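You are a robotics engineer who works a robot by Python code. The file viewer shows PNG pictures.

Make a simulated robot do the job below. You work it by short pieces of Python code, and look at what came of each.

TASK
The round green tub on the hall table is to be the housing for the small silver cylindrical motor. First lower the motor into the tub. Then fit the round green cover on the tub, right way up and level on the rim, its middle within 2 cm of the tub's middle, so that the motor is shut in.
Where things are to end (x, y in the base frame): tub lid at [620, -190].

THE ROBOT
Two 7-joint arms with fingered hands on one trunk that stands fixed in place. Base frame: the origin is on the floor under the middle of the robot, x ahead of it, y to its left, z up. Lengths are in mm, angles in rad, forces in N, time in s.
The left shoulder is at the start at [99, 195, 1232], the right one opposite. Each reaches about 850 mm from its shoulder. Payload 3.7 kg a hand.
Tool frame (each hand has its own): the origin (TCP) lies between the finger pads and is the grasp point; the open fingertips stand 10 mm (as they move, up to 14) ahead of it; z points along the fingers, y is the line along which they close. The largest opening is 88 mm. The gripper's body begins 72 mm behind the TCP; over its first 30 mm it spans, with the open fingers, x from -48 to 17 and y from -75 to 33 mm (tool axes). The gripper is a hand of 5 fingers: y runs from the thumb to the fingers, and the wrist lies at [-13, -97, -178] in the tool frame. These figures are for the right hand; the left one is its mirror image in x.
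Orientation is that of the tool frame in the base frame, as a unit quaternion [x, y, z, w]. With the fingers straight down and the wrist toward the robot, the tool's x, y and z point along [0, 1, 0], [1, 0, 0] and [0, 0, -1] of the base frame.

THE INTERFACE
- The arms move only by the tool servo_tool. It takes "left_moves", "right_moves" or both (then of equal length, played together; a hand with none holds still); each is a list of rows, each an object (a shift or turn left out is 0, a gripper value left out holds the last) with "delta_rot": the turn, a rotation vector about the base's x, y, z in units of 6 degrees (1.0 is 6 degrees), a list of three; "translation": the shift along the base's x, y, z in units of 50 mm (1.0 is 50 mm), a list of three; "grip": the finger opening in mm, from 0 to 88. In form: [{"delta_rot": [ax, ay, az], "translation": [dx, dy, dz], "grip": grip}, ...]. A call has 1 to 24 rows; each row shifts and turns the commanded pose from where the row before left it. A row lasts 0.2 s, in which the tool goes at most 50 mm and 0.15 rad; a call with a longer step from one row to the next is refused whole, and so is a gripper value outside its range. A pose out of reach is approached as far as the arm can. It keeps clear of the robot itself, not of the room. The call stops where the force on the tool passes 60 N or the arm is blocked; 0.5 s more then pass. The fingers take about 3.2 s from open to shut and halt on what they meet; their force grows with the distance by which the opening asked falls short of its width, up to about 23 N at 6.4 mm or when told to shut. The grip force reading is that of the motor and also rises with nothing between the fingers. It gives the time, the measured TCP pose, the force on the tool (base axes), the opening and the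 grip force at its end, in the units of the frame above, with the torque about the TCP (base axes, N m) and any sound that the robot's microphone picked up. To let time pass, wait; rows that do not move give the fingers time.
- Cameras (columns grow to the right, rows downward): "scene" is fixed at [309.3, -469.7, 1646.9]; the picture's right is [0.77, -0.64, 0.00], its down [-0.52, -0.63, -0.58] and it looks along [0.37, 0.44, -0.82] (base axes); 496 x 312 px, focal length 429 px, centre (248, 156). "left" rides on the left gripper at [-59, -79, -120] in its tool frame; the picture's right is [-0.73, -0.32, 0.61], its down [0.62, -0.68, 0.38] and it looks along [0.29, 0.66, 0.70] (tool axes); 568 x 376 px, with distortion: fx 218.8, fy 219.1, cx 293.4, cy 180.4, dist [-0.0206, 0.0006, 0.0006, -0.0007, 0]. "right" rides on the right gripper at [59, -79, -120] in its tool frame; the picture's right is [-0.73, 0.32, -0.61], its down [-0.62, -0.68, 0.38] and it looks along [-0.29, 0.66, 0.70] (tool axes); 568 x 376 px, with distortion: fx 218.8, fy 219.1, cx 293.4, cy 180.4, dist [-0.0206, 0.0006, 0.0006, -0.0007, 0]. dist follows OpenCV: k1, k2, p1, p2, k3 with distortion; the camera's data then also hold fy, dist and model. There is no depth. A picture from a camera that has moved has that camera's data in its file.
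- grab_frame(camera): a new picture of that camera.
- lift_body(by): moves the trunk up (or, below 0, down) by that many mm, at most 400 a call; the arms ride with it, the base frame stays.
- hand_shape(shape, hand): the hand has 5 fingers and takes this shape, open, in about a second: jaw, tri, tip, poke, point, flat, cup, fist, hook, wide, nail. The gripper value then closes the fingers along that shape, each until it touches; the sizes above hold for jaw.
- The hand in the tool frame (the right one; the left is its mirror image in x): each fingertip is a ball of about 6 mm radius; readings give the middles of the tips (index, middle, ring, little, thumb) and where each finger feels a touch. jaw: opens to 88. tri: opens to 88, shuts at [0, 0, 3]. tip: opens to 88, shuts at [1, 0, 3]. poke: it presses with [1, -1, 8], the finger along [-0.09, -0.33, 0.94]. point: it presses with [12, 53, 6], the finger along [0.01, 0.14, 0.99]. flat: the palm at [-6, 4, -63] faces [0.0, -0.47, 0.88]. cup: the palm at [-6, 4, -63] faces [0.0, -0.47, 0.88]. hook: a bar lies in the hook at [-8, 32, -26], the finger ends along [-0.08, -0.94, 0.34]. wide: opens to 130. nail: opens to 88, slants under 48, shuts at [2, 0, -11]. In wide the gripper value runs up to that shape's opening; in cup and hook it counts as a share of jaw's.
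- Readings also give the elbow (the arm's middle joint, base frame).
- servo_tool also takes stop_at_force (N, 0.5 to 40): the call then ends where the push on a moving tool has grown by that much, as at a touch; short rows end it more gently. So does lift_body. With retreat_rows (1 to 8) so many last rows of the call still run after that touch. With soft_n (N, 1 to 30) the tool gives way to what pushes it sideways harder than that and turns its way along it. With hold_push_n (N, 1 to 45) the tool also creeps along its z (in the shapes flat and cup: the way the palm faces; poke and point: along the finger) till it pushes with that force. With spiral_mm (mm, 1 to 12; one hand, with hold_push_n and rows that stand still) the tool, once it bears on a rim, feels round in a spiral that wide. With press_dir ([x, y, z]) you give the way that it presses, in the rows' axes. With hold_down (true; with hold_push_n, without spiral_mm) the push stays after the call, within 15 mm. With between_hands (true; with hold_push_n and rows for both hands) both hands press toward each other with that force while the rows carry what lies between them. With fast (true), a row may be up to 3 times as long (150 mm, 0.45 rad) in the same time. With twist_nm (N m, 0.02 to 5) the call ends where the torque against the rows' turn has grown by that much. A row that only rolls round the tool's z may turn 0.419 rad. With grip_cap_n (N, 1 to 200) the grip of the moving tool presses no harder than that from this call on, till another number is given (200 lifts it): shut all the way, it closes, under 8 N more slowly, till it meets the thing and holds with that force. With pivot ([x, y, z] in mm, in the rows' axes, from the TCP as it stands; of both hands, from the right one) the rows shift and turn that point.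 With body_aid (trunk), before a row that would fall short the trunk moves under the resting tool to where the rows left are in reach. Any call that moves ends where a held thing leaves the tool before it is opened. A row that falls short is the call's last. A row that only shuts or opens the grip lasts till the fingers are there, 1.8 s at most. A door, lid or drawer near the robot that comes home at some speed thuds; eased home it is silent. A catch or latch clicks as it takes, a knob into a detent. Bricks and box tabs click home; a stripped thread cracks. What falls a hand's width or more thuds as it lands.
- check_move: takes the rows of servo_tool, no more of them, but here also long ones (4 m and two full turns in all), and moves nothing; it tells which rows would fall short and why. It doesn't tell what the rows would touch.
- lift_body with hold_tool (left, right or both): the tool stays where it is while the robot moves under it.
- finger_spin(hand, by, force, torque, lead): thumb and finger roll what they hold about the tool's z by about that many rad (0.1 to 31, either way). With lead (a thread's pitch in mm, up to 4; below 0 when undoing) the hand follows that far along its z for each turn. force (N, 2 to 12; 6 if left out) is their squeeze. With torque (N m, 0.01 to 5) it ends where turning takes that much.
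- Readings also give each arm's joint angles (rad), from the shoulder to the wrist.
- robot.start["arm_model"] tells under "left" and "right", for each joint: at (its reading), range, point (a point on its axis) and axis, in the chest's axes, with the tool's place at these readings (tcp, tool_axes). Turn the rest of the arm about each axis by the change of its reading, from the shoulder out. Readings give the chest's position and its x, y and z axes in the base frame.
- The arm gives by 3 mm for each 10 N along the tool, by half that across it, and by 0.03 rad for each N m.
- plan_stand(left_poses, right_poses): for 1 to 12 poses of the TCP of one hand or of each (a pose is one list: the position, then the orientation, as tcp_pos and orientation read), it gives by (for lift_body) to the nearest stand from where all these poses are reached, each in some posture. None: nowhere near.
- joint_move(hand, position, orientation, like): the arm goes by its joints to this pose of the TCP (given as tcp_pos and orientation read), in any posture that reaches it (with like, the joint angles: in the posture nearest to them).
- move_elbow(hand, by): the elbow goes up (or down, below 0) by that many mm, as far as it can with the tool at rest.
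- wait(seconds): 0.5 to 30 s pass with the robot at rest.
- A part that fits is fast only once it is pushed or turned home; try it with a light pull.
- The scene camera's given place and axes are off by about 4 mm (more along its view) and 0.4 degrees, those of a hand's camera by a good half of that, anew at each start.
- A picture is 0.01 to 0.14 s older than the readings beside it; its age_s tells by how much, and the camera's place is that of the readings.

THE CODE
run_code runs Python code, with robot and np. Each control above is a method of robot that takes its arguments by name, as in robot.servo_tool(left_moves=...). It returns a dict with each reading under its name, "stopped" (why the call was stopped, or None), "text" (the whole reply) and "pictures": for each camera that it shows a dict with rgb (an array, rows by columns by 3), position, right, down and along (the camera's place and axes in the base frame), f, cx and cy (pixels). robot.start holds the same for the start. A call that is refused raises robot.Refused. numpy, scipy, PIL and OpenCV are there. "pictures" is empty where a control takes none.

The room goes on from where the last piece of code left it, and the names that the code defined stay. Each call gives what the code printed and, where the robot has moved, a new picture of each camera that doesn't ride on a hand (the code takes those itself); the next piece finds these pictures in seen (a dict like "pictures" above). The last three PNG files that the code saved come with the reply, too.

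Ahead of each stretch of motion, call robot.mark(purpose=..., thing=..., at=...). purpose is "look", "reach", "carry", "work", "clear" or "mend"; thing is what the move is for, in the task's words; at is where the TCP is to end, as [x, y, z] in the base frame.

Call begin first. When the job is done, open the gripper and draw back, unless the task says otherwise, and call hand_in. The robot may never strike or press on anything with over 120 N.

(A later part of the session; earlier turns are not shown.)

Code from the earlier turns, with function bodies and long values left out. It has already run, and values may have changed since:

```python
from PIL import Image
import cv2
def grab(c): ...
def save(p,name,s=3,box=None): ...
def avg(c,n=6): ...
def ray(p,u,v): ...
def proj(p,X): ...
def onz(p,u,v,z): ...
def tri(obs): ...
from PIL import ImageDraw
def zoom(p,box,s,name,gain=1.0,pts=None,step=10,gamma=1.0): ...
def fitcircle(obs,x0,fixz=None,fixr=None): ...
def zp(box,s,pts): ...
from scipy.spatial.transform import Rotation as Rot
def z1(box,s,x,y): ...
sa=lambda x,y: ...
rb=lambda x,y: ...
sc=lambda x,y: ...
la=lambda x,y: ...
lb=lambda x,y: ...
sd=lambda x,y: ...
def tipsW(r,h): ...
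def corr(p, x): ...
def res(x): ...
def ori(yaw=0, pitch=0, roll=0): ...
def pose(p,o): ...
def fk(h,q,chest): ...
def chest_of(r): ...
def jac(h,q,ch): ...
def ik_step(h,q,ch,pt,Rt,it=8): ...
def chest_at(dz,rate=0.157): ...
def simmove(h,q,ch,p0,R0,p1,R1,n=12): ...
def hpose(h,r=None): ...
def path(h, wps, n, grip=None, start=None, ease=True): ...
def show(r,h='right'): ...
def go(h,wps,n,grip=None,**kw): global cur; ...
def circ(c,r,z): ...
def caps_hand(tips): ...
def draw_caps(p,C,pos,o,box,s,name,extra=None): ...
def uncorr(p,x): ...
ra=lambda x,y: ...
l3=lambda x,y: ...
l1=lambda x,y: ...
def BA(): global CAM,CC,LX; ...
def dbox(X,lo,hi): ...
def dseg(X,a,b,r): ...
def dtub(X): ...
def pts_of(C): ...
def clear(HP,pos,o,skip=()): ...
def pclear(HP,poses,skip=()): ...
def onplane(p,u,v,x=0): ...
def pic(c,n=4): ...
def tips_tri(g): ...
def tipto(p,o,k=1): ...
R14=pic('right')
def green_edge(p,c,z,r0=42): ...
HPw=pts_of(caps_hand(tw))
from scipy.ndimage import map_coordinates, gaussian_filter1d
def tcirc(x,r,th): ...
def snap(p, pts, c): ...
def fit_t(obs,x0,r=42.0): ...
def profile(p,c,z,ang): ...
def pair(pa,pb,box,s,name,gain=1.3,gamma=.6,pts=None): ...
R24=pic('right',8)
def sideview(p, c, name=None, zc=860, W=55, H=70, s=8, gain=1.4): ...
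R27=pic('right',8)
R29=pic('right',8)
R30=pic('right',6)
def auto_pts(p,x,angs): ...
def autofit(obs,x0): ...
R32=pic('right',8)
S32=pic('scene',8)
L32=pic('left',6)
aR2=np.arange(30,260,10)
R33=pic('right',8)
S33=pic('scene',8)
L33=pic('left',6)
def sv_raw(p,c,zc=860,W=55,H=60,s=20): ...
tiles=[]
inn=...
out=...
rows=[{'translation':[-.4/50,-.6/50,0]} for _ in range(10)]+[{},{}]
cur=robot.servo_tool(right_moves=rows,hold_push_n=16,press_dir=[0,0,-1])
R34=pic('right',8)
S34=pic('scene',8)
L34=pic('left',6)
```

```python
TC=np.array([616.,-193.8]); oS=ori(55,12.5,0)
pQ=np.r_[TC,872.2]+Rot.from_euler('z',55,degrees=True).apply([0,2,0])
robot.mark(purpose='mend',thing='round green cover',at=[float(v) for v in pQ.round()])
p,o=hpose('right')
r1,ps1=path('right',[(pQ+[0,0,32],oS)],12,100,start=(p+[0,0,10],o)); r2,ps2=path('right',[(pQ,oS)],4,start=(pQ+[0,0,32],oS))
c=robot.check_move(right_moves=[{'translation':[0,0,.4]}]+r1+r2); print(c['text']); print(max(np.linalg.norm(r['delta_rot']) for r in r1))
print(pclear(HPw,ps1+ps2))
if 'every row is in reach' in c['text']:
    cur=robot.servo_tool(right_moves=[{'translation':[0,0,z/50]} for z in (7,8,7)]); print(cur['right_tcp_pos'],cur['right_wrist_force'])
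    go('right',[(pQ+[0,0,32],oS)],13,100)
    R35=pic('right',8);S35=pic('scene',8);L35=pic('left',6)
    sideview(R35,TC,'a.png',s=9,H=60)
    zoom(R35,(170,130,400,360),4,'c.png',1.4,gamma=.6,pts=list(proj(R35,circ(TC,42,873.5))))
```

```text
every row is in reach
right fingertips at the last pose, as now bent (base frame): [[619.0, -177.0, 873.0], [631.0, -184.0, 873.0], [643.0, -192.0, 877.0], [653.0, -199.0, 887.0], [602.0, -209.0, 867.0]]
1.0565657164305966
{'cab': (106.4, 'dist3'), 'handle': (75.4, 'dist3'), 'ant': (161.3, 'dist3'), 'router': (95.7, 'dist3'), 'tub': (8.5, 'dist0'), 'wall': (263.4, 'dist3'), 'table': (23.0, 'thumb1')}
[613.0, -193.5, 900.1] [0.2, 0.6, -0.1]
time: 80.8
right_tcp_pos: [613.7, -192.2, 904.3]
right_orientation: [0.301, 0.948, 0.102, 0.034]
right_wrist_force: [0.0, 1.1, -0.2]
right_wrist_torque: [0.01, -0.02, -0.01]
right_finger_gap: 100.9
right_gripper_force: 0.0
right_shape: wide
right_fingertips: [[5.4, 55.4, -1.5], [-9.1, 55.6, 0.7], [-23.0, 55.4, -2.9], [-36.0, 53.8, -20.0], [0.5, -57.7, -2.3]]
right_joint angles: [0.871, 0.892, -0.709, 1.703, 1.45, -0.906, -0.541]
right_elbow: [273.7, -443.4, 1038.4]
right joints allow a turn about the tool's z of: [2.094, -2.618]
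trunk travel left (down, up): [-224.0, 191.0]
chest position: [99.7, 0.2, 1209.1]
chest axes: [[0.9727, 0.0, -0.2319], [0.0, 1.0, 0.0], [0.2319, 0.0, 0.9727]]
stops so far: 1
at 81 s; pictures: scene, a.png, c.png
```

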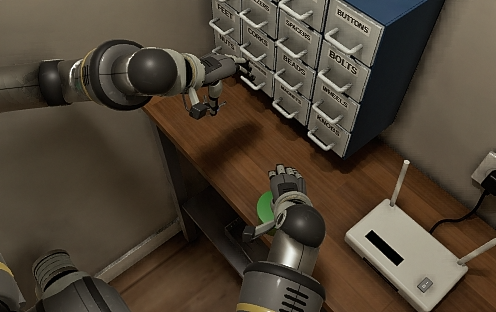

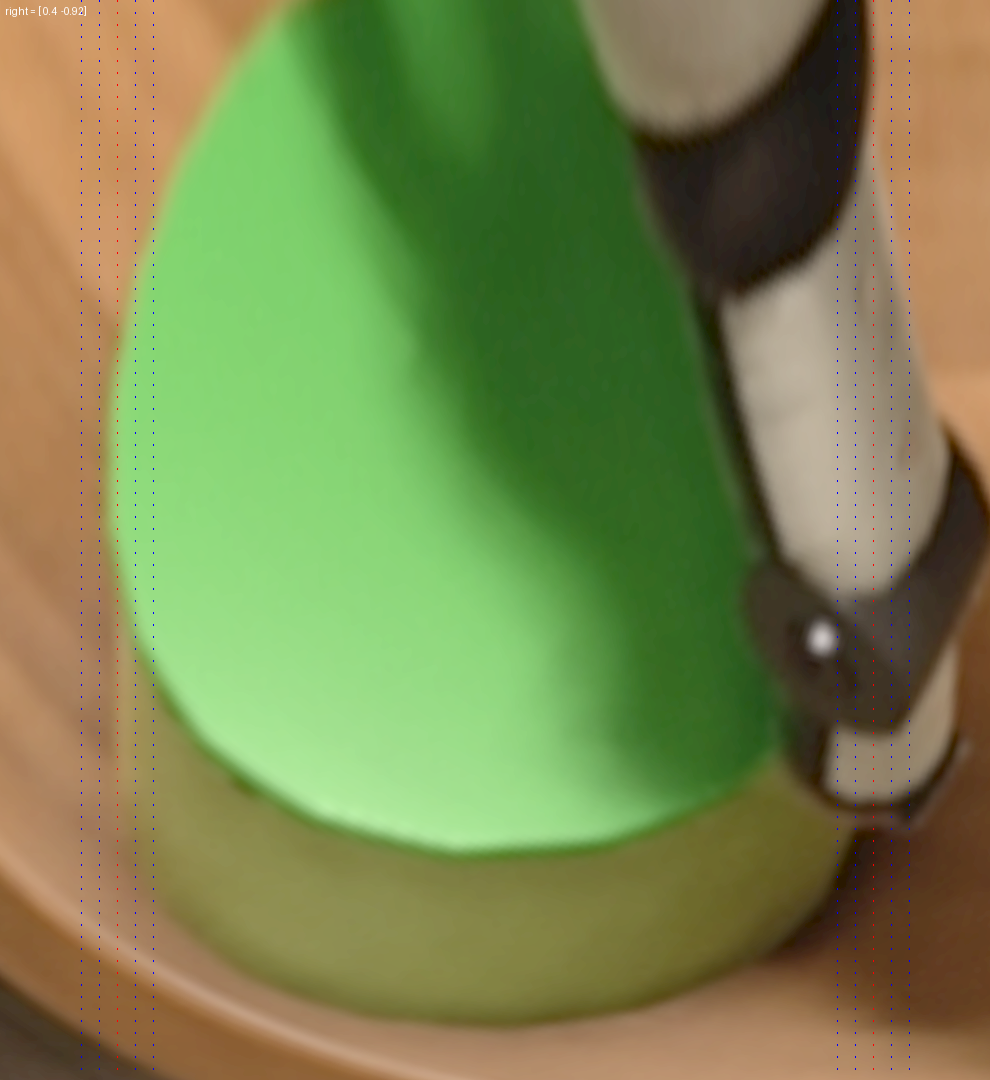

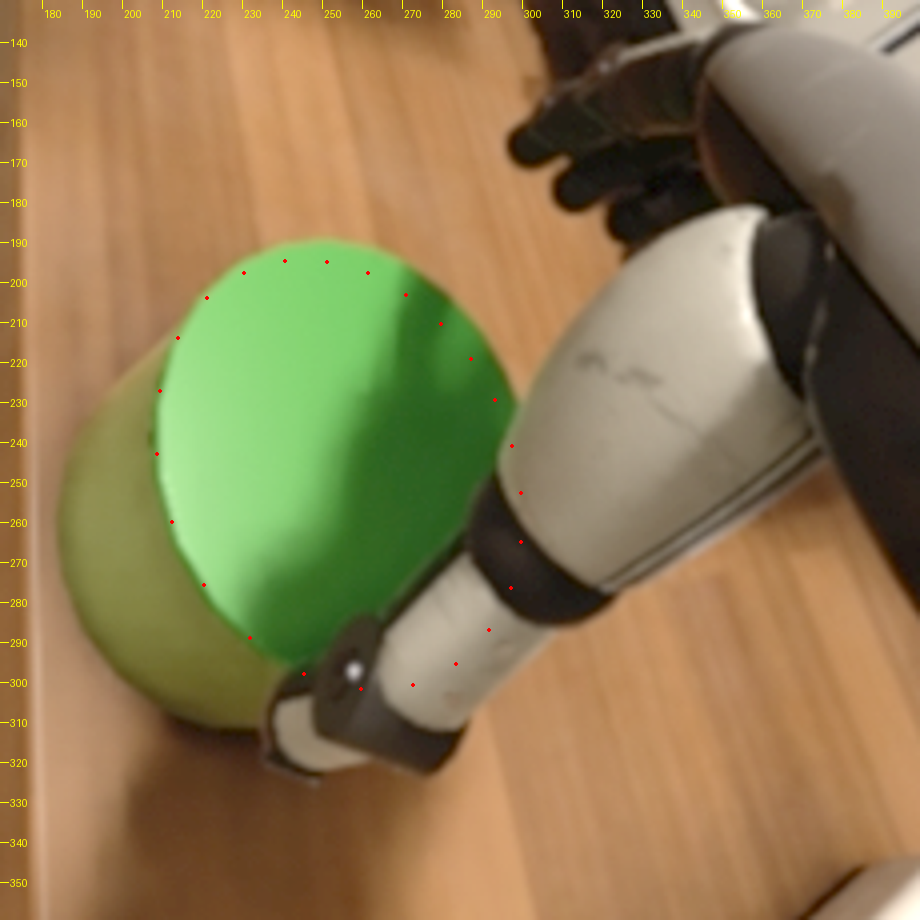

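```python
r35p=zp((170,130),4,[(512,388),(470,315),(405,262),(325,238),(240,265),(180,335),(158,420),(166,510),(205,595),(275,660)])
print(fit_t([(R35,r35p)],[616,-193,877,2,4]))
tb=zp((170,130),4,[(105,390),(70,450),(57,525),(80,615),(140,690),(215,727)])
print('tub base',[fitcircle([(R35,tb)],[620,-190,831,41],fixz=z,fixr=41.)[0] for z in (830.,831.5)])
zoom(L35,(500,150,568,300),6,'b.png',1.3,gamma=.6)
zoom(S35,(242,160,322,245),10,'a.png',1.3,gamma=.6)
print(autofit([(R35,np.arange(20,250,10)),(S35,np.arange(100,190,10))],[617,-192.5,877,3,4]))
```

```text
(array([ 613.5, -194.7,  879.6,    1.1,    5. ]), np.float64(0.24))
tub base [array([ 615.9, -192.5,  831. ,   41. ]), array([ 615.4, -192.8,  831. ,   41. ])]
(array([ 615.9, -192.8,  876. ,    2.9,    6. ]), np.float64(0.33))
at 81 s; pictures: b.png, a.png
```

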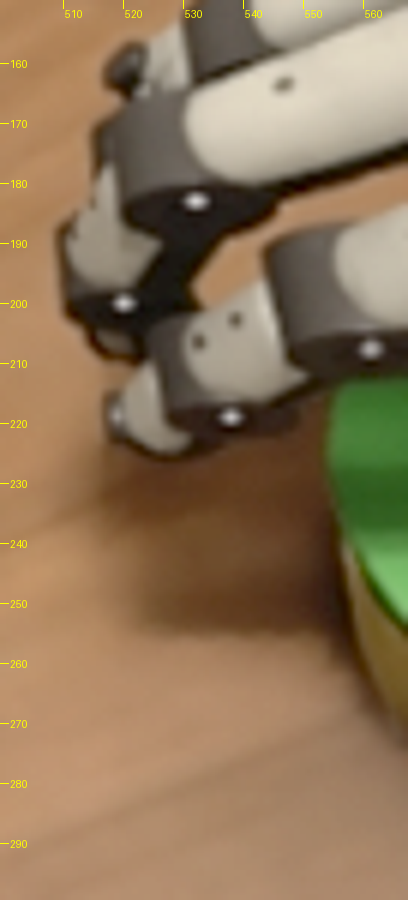

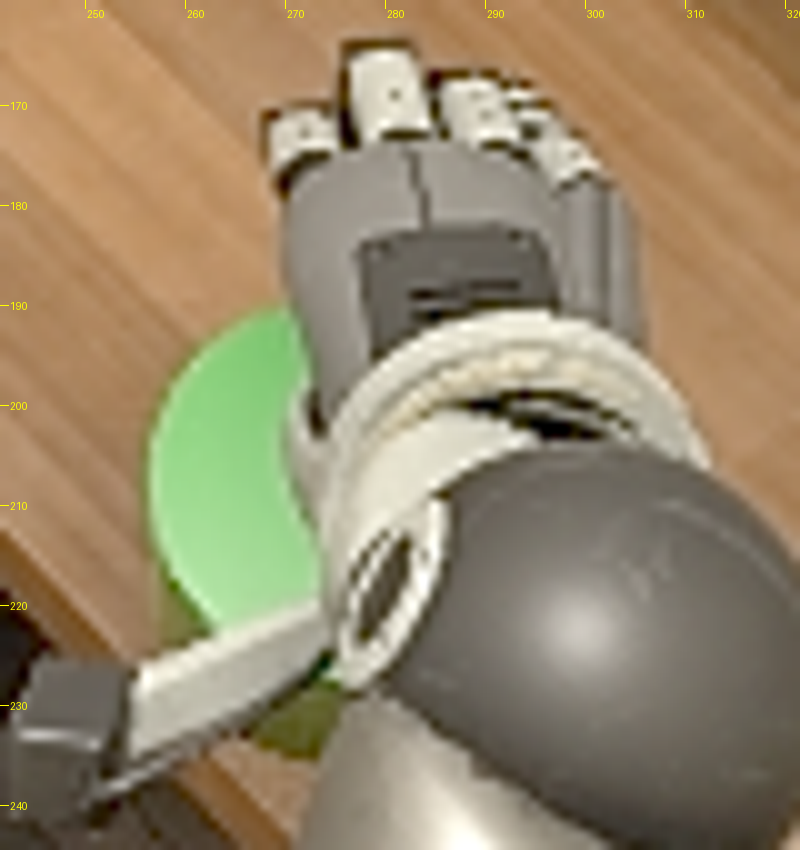

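```python
TC=np.array([615.8,-193.1]); YS=62; oS=ori(YS,12.5,0); Rz=Rot.from_euler('z',YS,degrees=True)
pQ=np.r_[TC,872.8]+Rz.apply([0,2,0])
go('right',[(pQ,oS)],5)
print(tipsW(cur,'right').round(1))
cur=robot.servo_tool(right_moves=[{'grip':70},{},{},{}],grip_cap_n=5); show(cur)
p,o=hpose('right'); print(tipsW(cur,'right').round(1)); print(cur.get('right_touch'))
def touchW(r):
    p,o=hpose('right',r); out=[]
    import re
    line=[l for l in r['text'].split('\n') if l.startswith('right_touch')]
    if not line: return out
    for m in re.findall(r'\[(-?[\d.]+), (-?[\d.]+), (-?[\d.]+)\]',line[0]):
        X=o.apply([float(v) for v in m])+p; out.append((round(float(np.linalg.norm(X[:2]-TC)),1),round(float(X[2]),1)))
    return out
print(touchW(cur))
R36=pic('right',8);S36=pic('scene',8);L36=pic('left',6)
sideview(R36,TC,'a.png',s=9,H=65)
zoom(R36,(190,130,400,340),5,'c.png',1.4,gamma=.6,pts=list(proj(R36,circ(TC,42,873.5))))
zoom(L36,(500,170,568,300),7,'b.png',1.3,gamma=.6)
```

```text
time: 82.2
right_tcp_pos: [614.6, -191.7, 872.5]
right_orientation: [0.238, 0.965, 0.105, 0.027]
right_wrist_force: [0.0, 0.3, -0.4]
right_wrist_torque: [-0.02, -0.02, 0.04]
right_finger_gap: 100.9
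right_gripper_force: 0.0
right_shape: wide
right_fingertips: [[5.4, 55.4, -1.5], [-9.1, 55.6, 0.7], [-23.0, 55.4, -2.9], [-36.0, 53.8, -20.0], [0.5, -57.7, -2.3]]
right_joint angles: [0.859, 0.838, -0.712, 1.58, 1.573, -0.953, -0.803]
right_elbow: [277.3, -430.3, 1024.3]
right joints allow a turn about the tool's z of: [2.443, -2.443]
trunk travel left (down, up): [-224.0, 191.0]
chest position: [99.8, 0.2, 1209.1]
chest axes: [[0.9727, 0.0, -0.232], [0.0, 1.0, 0.0], [0.232, 0.0, 0.9727]]
stops so far: 1
[[ 634.8 -141.6  885.9]
 [ 648.  -147.7  883.8]
 [ 659.8 -155.1  887.3]
 [ 668.8 -165.7  903.7]
 [ 587.7 -241.8  862.3]]
time: 83.7
right_tcp_pos: [614.3, -191.8, 872.5]
right_orientation: [0.239, 0.965, 0.105, 0.027]
right_wrist_force: [-0.2, -0.1, 1.6]
right_mean force: [-0.04, -0.26, 0.53]
right_wrist_torque: [0.02, 0.01, -0.01]
right_finger_gap: 82.3
right_gripper_force: 4.7
right_shape: wide
right_fingertips: [[4.9, 46.7, 3.2], [-10.3, 46.2, 2.8], [-22.5, 43.2, 0.5], [-34.8, 38.4, -11.5], [-0.9, -48.1, 2.2]]
right_touch: [[4.7, 41.3, -0.7], [-9.0, 42.2, 2.8], [-21.7, 39.1, -0.2], -, [-0.1, -39.5, -7.9]]
right_joint angles: [0.86, 0.838, -0.712, 1.58, 1.573, -0.953, -0.799]
right_elbow: [277.0, -427.7, 1024.3]
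right joints allow a turn about the tool's z of: [2.443, -2.443]
trunk travel left (down, up): [-224.0, 191.0]
chest position: [99.5, 0.3, 1209.1]
chest axes: [[0.9728, 0.0, -0.2317], [0.0, 1.0, -0.0001], [0.2317, 0.0001, 0.9728]]
stops so far: 1
[[ 631.6 -148.6  879.4]
 [ 644.7 -156.2  879.7]
 [ 653.9 -164.9  881.4]
 [ 661.4 -177.1  892.1]
 [ 593.4 -233.3  860. ]]
[[4.7, 41.3, -0.7], [-9.0, 42.2, 2.8], [-21.7, 39.1, -0.2], None, [-0.1, -39.5, -7.9]]
[(41.2, 882.1), (42.8, 878.9), (43.3, 881.2), (39.9, 871.7)]
at 84 s; pictures: scene, a.png, c.png, b.png
```

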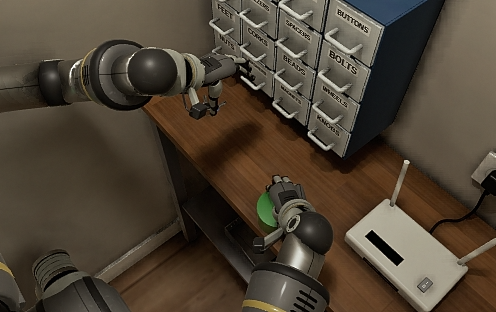

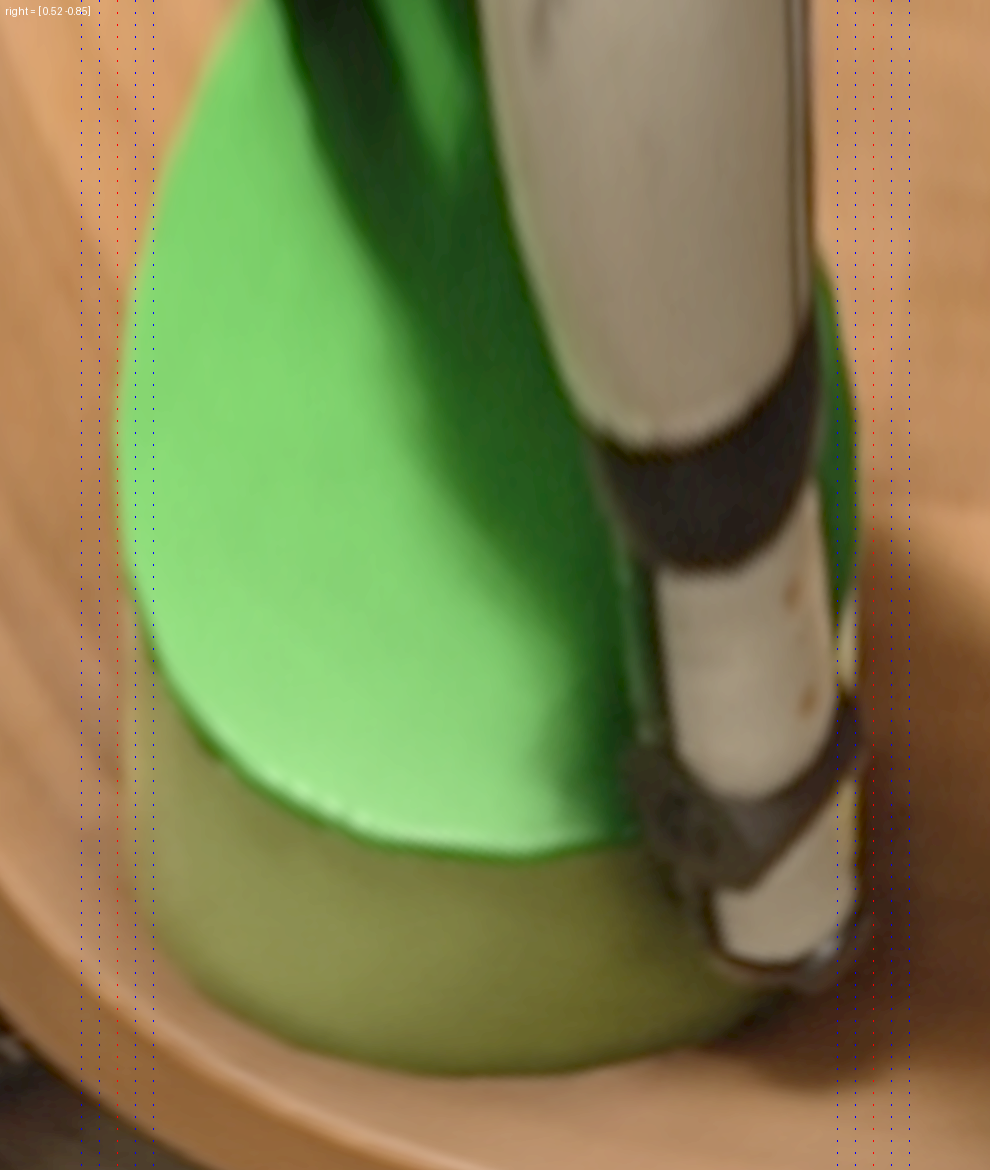

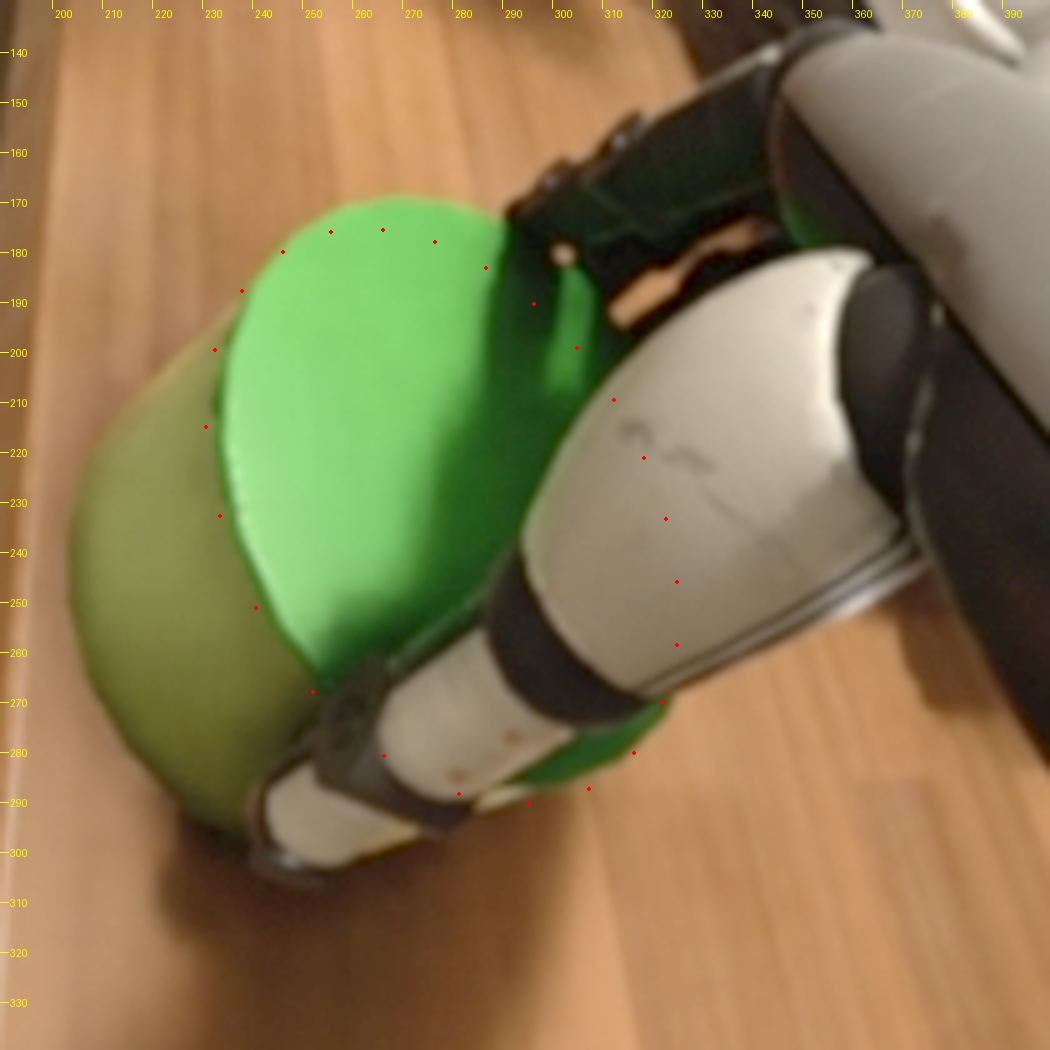

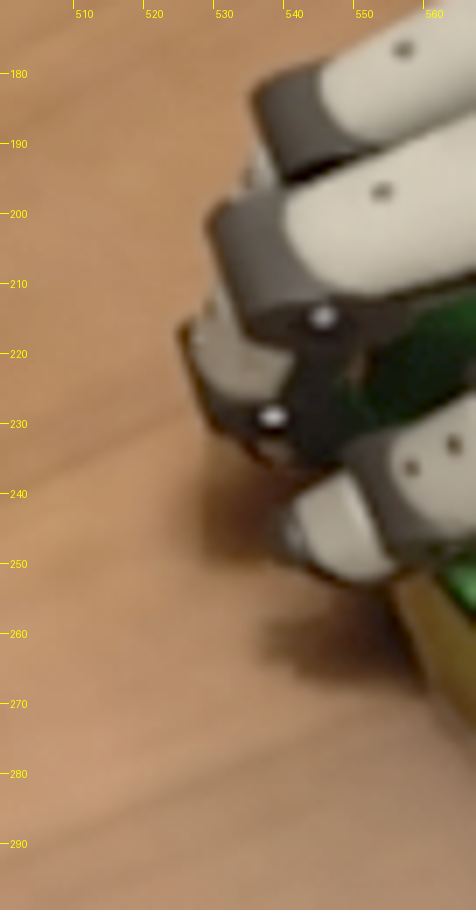

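```python
ax=Rz.apply([0,-1,0]); p,o=hpose('right'); piv=o.apply([0,42,1])
rows=[{'delta_rot':[float(v) for v in ax*1.3/6]} for _ in range(5)]+[{},{}]
cur=robot.servo_tool(right_moves=rows,pivot=[float(v) for v in piv]); show(cur)
print(tipsW(cur,'right').round(1),touchW(cur))
R37=pic('right',8);S37=pic('scene',8);L37=pic('left',6)
sideview(R37,TC,'a.png',s=8,H=70)
zoom(R37,(190,130,400,340),5,'c.png',1.4,gamma=.6,pts=list(proj(R37,circ(TC,42,873.5))))
```

```text
time: 85.4
right_tcp_pos: [614.5, -191.1, 872.2]
right_orientation: [0.238, 0.958, 0.157, 0.041]
right_wrist_force: [-1.1, 0.7, 5.1]
right_mean force: [-0.43, -0.38, 6.18]
right_wrist_torque: [-0.09, 0.08, 0.01]
right_finger_gap: 85.8
right_gripper_force: 5.4
right_shape: wide
right_fingertips: [[4.9, 46.7, 3.2], [-10.3, 46.2, 2.8], [-22.8, 44.7, 0.2], [-34.9, 39.2, -12.0], [-0.9, -48.1, 2.2]]
right_touch: [[5.1, 43.0, 0.9], [-9.2, 42.4, 2.3], [-21.8, 39.5, -1.7], -, [1.0, -37.9, -15.7]]
right_joint angles: [0.798, 0.84, -0.668, 1.557, 1.693, -0.88, -0.932]
right_elbow: [264.0, -430.7, 1019.2]
right joints allow a turn about the tool's z of: [3.491, -2.443]
trunk travel left (down, up): [-224.0, 191.0]
chest position: [99.1, -0.6, 1209.5]
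chest axes: [[0.973, 0.0, -0.2309], [0.0, 1.0, -0.0002], [0.2309, 0.0002, 0.973]]
stops so far: 1
[[ 631.3 -148.8  884.1]
 [ 644.5 -156.4  884.4]
 [ 654.5 -164.3  886.4]
 [ 660.9 -178.   896.2]
 [ 594.3 -231.2  854.7]] [(42.8, 885.1), (42.7, 883.6), (42.8, 886.5), (39.9, 874.9)]
at 85 s; pictures: scene, a.png, c.png
```

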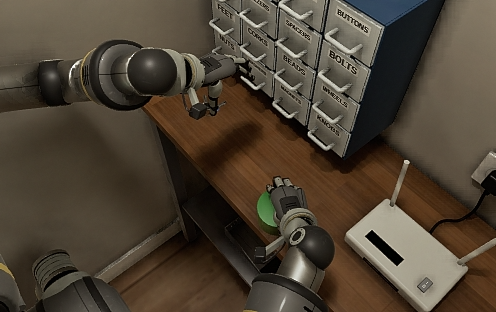

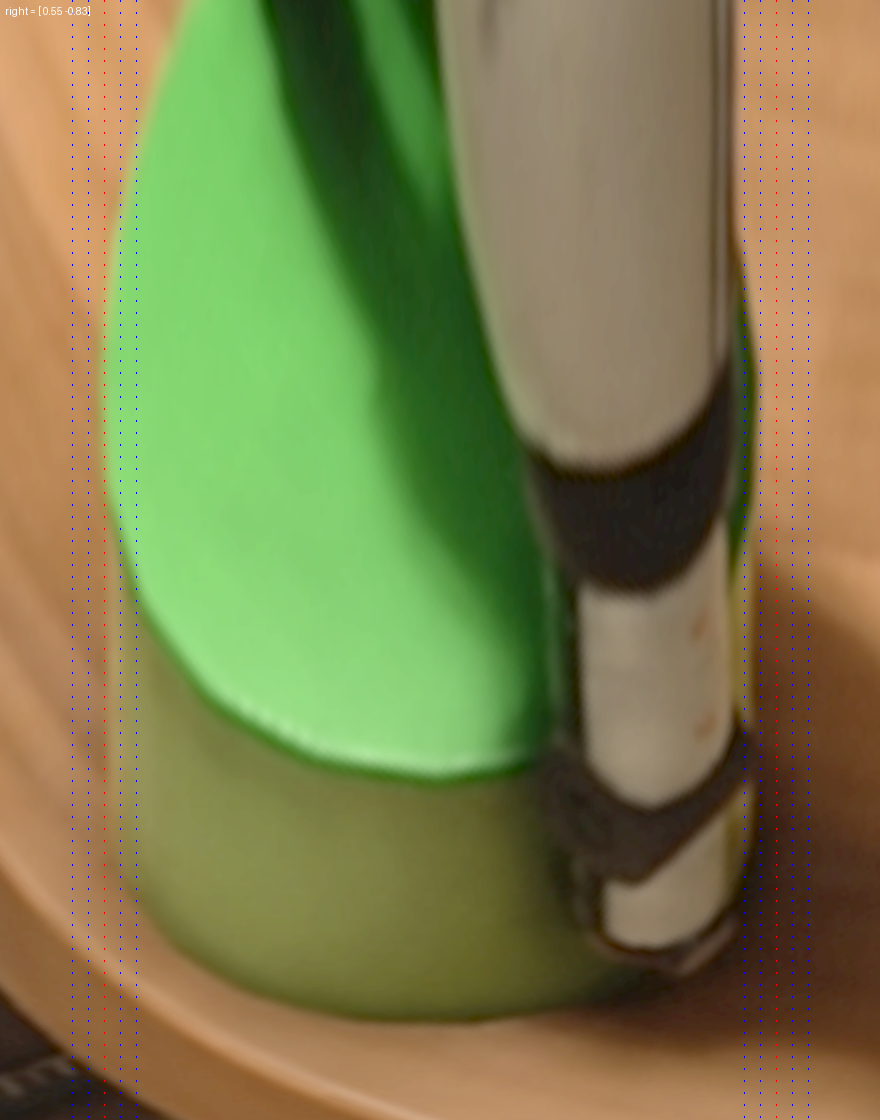

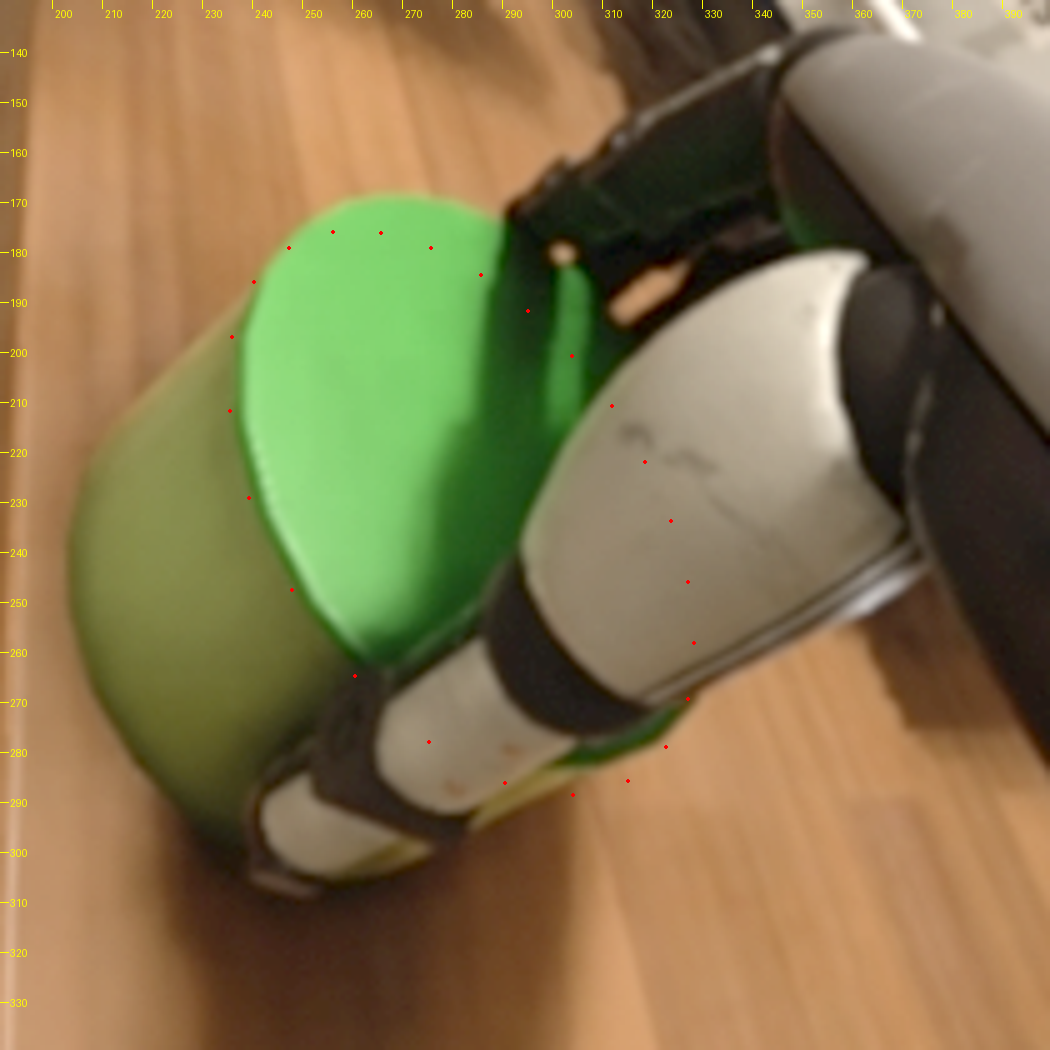

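```python
rows=[{'translation':[0,0,-1.5/50],'grip':66}]+[{'translation':[0,0,-1.5/50]} for _ in range(7)]+[{},{}]
cur=robot.servo_tool(right_moves=rows,grip_cap_n=8,stop_at_force=20); show(cur)
print(tipsW(cur,'right').round(1),touchW(cur))
R38=pic('right',8);S38=pic('scene',8);L38=pic('left',6)
sideview(R38,TC,'a.png',s=8,H=70)
zoom(R38,(190,130,400,340),5,'c.png',1.4,gamma=.6,pts=list(proj(R38,circ(TC,42,873.5))))
```

```text
time: 87.5
right_tcp_pos: [615.4, -192.0, 865.1]
right_orientation: [0.238, 0.956, 0.164, 0.045]
right_wrist_force: [-1.7, -1.9, 13.4]
right_mean force: [-1.21, -2.02, 13.57]
right_wrist_torque: [0.09, -0.11, 0.09]
right_finger_gap: 84.0
right_gripper_force: 8.1
right_shape: wide
right_fingertips: [[4.3, 50.0, 1.8], [-9.1, 48.2, 3.3], [-22.9, 44.8, 0.4], [-34.9, 39.2, -12.0], [-1.2, -47.8, 1.7]]
right_touch: [[4.6, 45.5, -3.2], [-9.0, 44.3, -1.0], [-22.5, 41.1, -2.0], -, [1.1, -35.0, -20.1]]
right_joint angles: [0.78, 0.829, -0.658, 1.541, 1.709, -0.867, -0.969]
right_elbow: [264.8, -429.6, 1014.8]
right joints allow a turn about the tool's z of: [2.618, -2.443]
trunk travel left (down, up): [-224.0, 191.0]
chest position: [98.0, 0.6, 1209.1]
chest axes: [[0.9732, 0.0, -0.2299], [0.0, 1.0, -0.0001], [0.2299, 0.0001, 0.9732]]
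stops so far: 1
[[ 633.9 -147.8  880.1]
 [ 645.2 -155.2  878.2]
 [ 655.4 -165.3  879.9]
 [ 661.5 -179.3  889.8]
 [ 595.7 -231.9  847.5]] [(42.9, 883.3), (42.9, 881.0), (44.4, 880.9), (39.0, 872.3)]
at 88 s; pictures: scene, a.png, c.png
```

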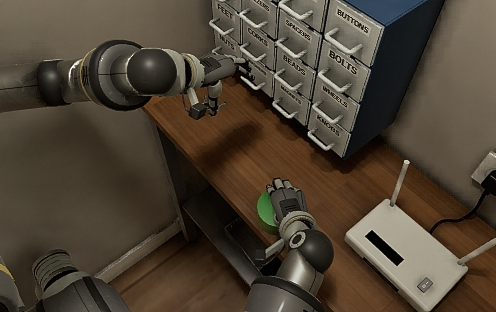

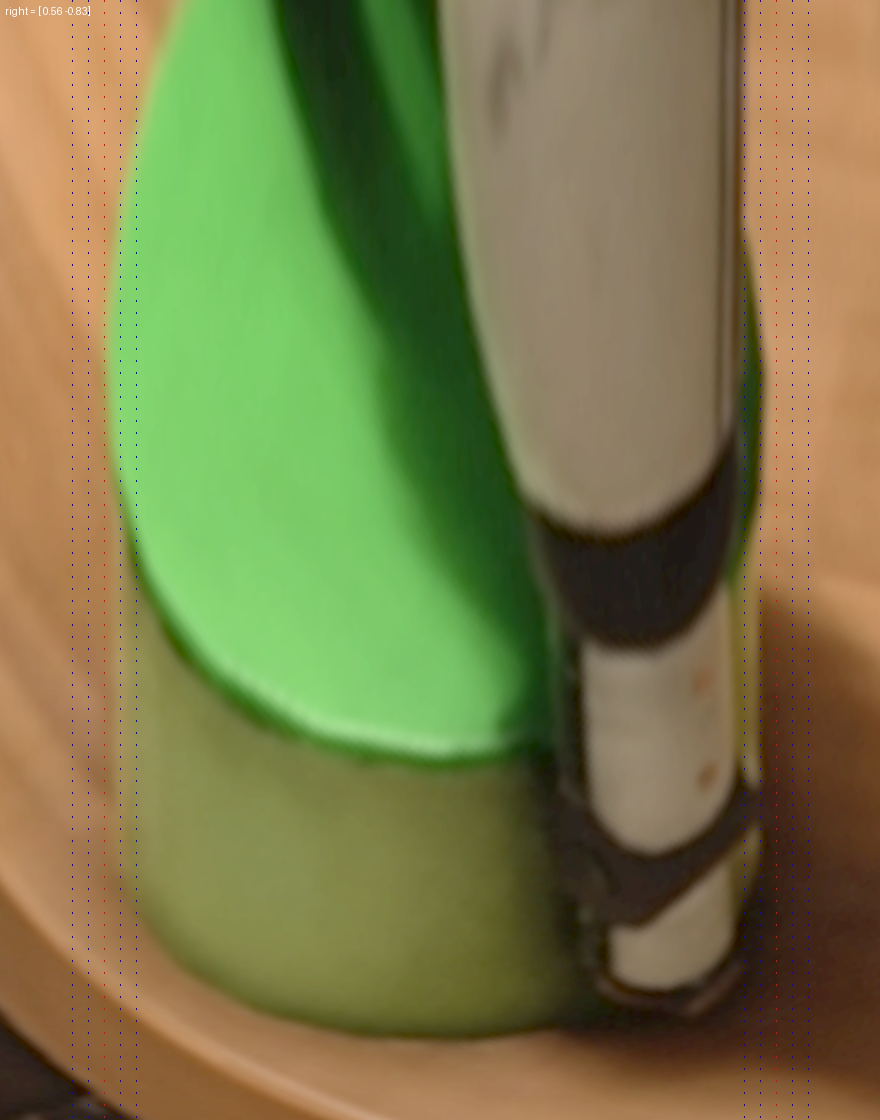

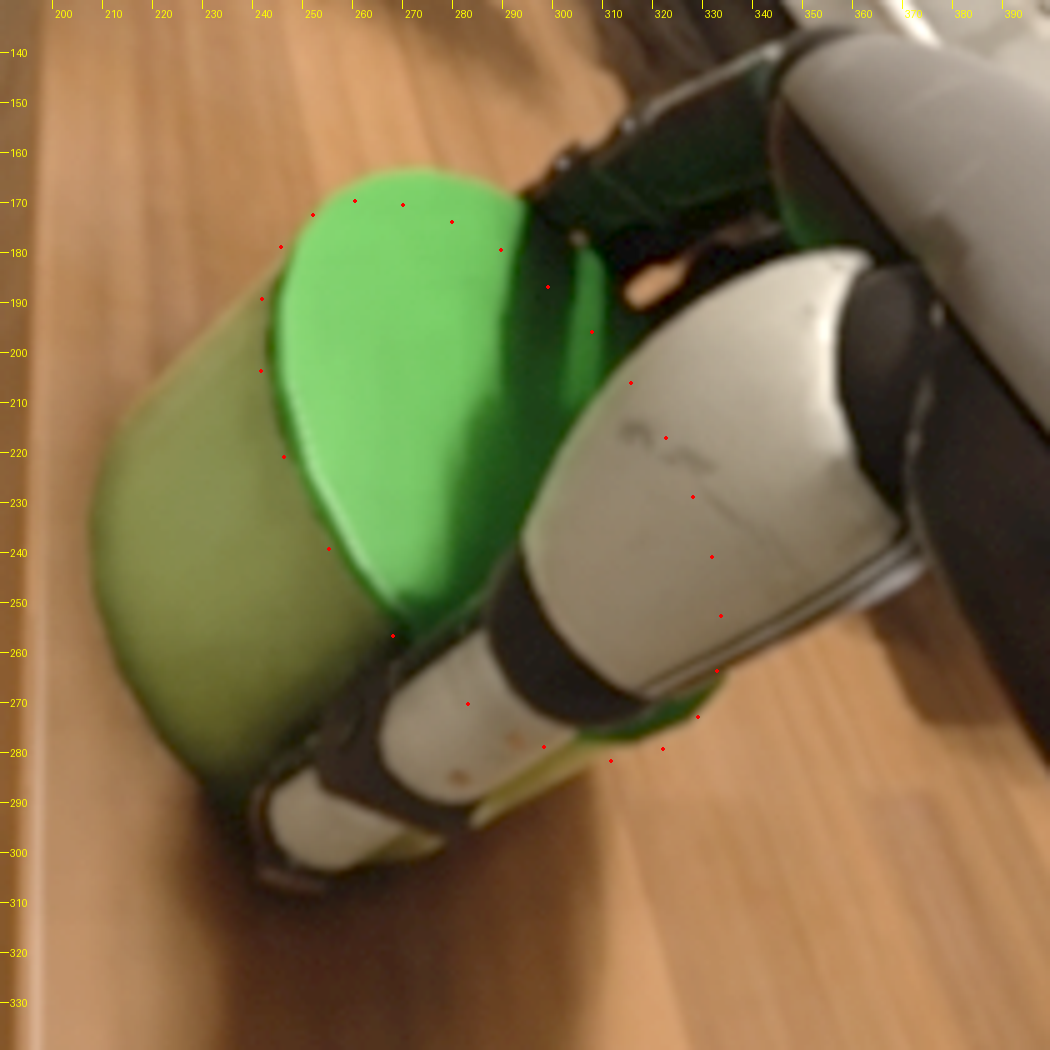

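```python
cur=robot.servo_tool(right_moves=[{'translation':[0,0,z/50]} for z in (3,3,3,2,2)]+[{},{}]); show(cur)
print(tipsW(cur,'right').round(1),touchW(cur))
R39=pic('right',8);S39=pic('scene',8)
sideview(R39,TC,'a.png',s=8,H=70)
pair(R38,R39,(195,155,335,305),5,'c.png',1.4,gamma=.6)
```

```text
time: 89.1
right_tcp_pos: [615.3, -191.3, 868.9]
right_orientation: [0.238, 0.957, 0.16, 0.041]
right_wrist_force: [0.3, -0.2, -0.1]
right_mean force: [0.14, -0.18, 0.55]
right_wrist_torque: [0.02, 0.03, 0.04]
right_finger_gap: 82.4
right_gripper_force: 7.8
right_shape: wide
right_fingertips: [[6.1, 48.2, 3.0], [-8.8, 46.8, 3.2], [-23.3, 44.3, -0.4], [-34.9, 39.2, -12.0], [-0.3, -48.7, 1.8]]
right_touch: [[4.8, 43.2, 1.2], [-9.0, 43.5, 2.0], [-22.2, 40.2, -0.6], -, [0.8, -38.4, -19.4]]
right_joint angles: [0.792, 0.836, -0.661, 1.555, 1.695, -0.88, -0.939]
right_elbow: [264.6, -427.4, 1016.9]
right joints allow a turn about the tool's z of: [3.491, -2.443]
trunk travel left (down, up): [-224.0, 191.0]
chest position: [99.9, -0.3, 1210.1]
chest axes: [[0.9729, 0.0, -0.2313], [0.0, 1.0, 0.0], [0.2313, 0.0, 0.9729]]
stops so far: 1
[[ 631.7 -147.3  881.8]
 [ 644.3 -155.4  881.1]
 [ 655.4 -165.3  883.8]
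 [ 661.6 -178.4  893.1]
 [ 594.3 -231.6  851.3]] [(43.0, 881.8), (43.8, 881.2), (44.4, 882.6), (41.3, 874.7)]
at 89 s; pictures: scene, a.png, c.png
```

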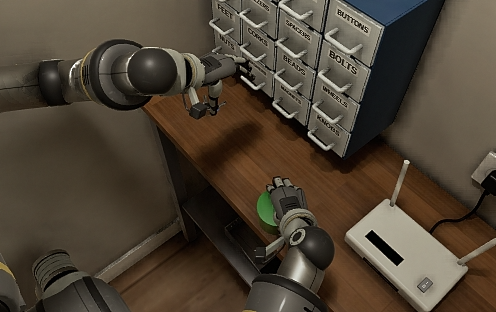

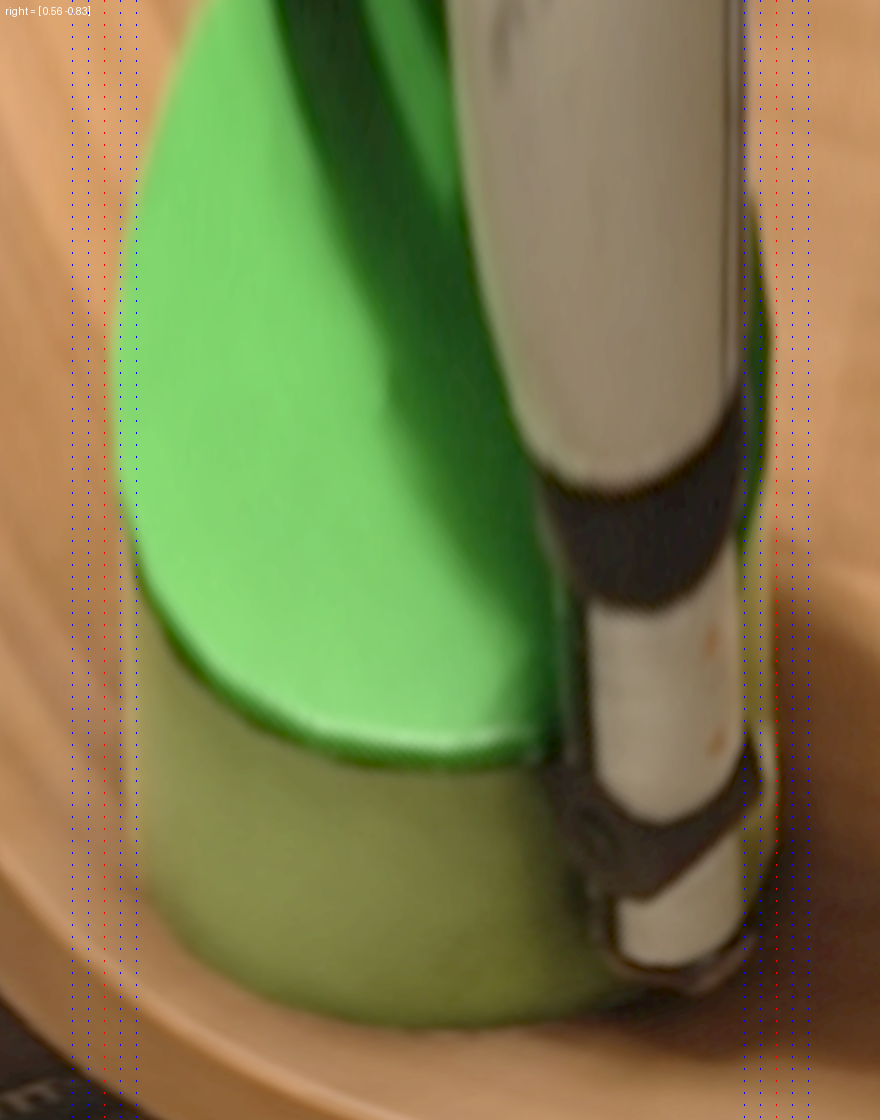

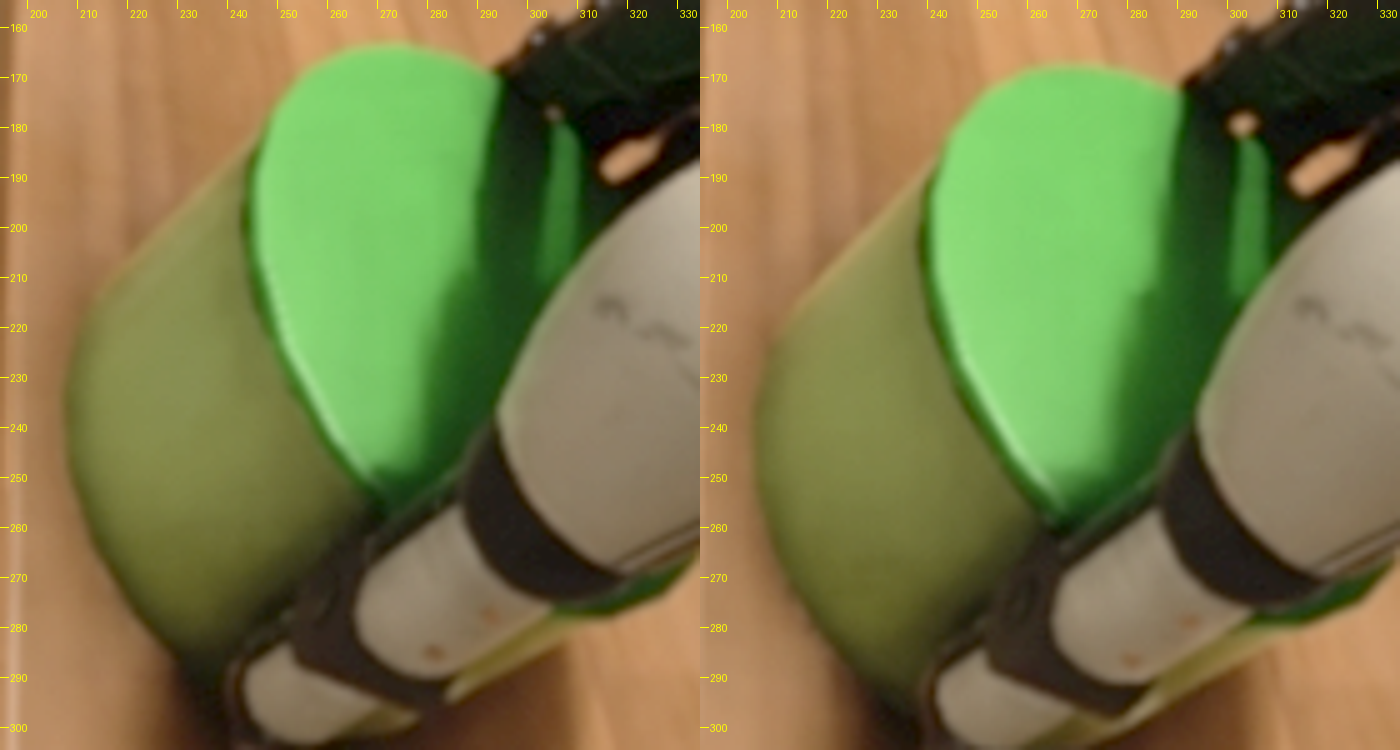

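```python
un=-Rz.apply([1,0,0])
rows=[{'translation':[0,0,1.7/50]},{'translation':[0,0,1.6/50]}]+[{'translation':[float(v) for v in un*0.8/50]} for _ in range(3)]+[{},{}]
cur=robot.servo_tool(right_moves=rows); show(cur)
print(touchW(cur))
R40=pic('right',8);S40=pic('scene',8)
def unwrap(p,c,name=None,r=41.2):
    ang=np.radians(np.arange(140,290,.15)); z=np.arange(890,822,-.125); A,Z=np.meshgrid(ang,z)
    X=np.stack([c[0]+r*np.cos(A),c[1]+r*np.sin(A),Z],-1); uv=proj(p,X.reshape(-1,3)).reshape(*A.shape,2).astype(np.float32)
    im=cv2.remap(p['rgb'],uv[...,0],uv[...,1],cv2.INTER_CUBIC); im=Image.fromarray(np.clip((im/255.)**.55*255*1.5,0,255).astype(np.uint8)); d=ImageDraw.Draw(im)
    for zz in (830,870,875,880):
        y=(890-zz)*8; d.text((0,y-5),str(zz),fill='white')
        for x in range(25,im.width,14): d.line([x,y,x+2,y],fill='red')
    for a in range(150,290,15): d.text(((a-140)/.15,0),str(a),fill='black')
    return im
a,b=unwrap(R39,TC),unwrap(R40,TC); im=Image.new('RGB',(a.width,a.height*2));im.paste(a,(0,0));im.paste(b,(0,a.height));im.save('a.png')
pair(R39,R40,(195,155,335,305),5,'c.png',1.4,gamma=.6)
pair(S39,S40,(250,180,290,240),12,'b.png')
```

```text
time: 90.5
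right_tcp_pos: [613.6, -192.7, 873.7]
right_orientation: [0.238, 0.957, 0.16, 0.041]
right_wrist_force: [-0.4, -0.3, 0.4]
right_mean force: [0.17, 0.47, 0.2]
right_wrist_torque: [0.0, -0.01, -0.01]
right_finger_gap: 84.6
right_gripper_force: 8.3
right_shape: wide
right_fingertips: [[5.7, 47.5, 2.6], [-8.8, 46.8, 3.2], [-22.9, 43.4, 0.0], [-34.9, 39.2, -12.0], [-1.5, -48.4, 2.0]]
right_touch: [[5.2, 42.7, 1.2], [-9.0, 42.7, 2.0], [-21.2, 38.9, -1.4], -, [1.7, -36.8, -19.3]]
right_joint angles: [0.791, 0.845, -0.658, 1.566, 1.698, -0.881, -0.934]
right_elbow: [262.2, -432.9, 1016.8]
right joints allow a turn about the tool's z of: [3.491, -2.443]
trunk travel left (down, up): [-224.0, 191.0]
chest position: [99.9, -0.3, 1210.1]
chest axes: [[0.9729, 0.0, -0.2313], [0.0, 1.0, 0.0], [0.2313, 0.0, 0.9729]]
stops so far: 1
[(40.8, 886.5), (40.9, 885.7), (40.4, 887.7), (41.9, 880.0)]
at 91 s; pictures: scene, a.png, c.png, b.png
```

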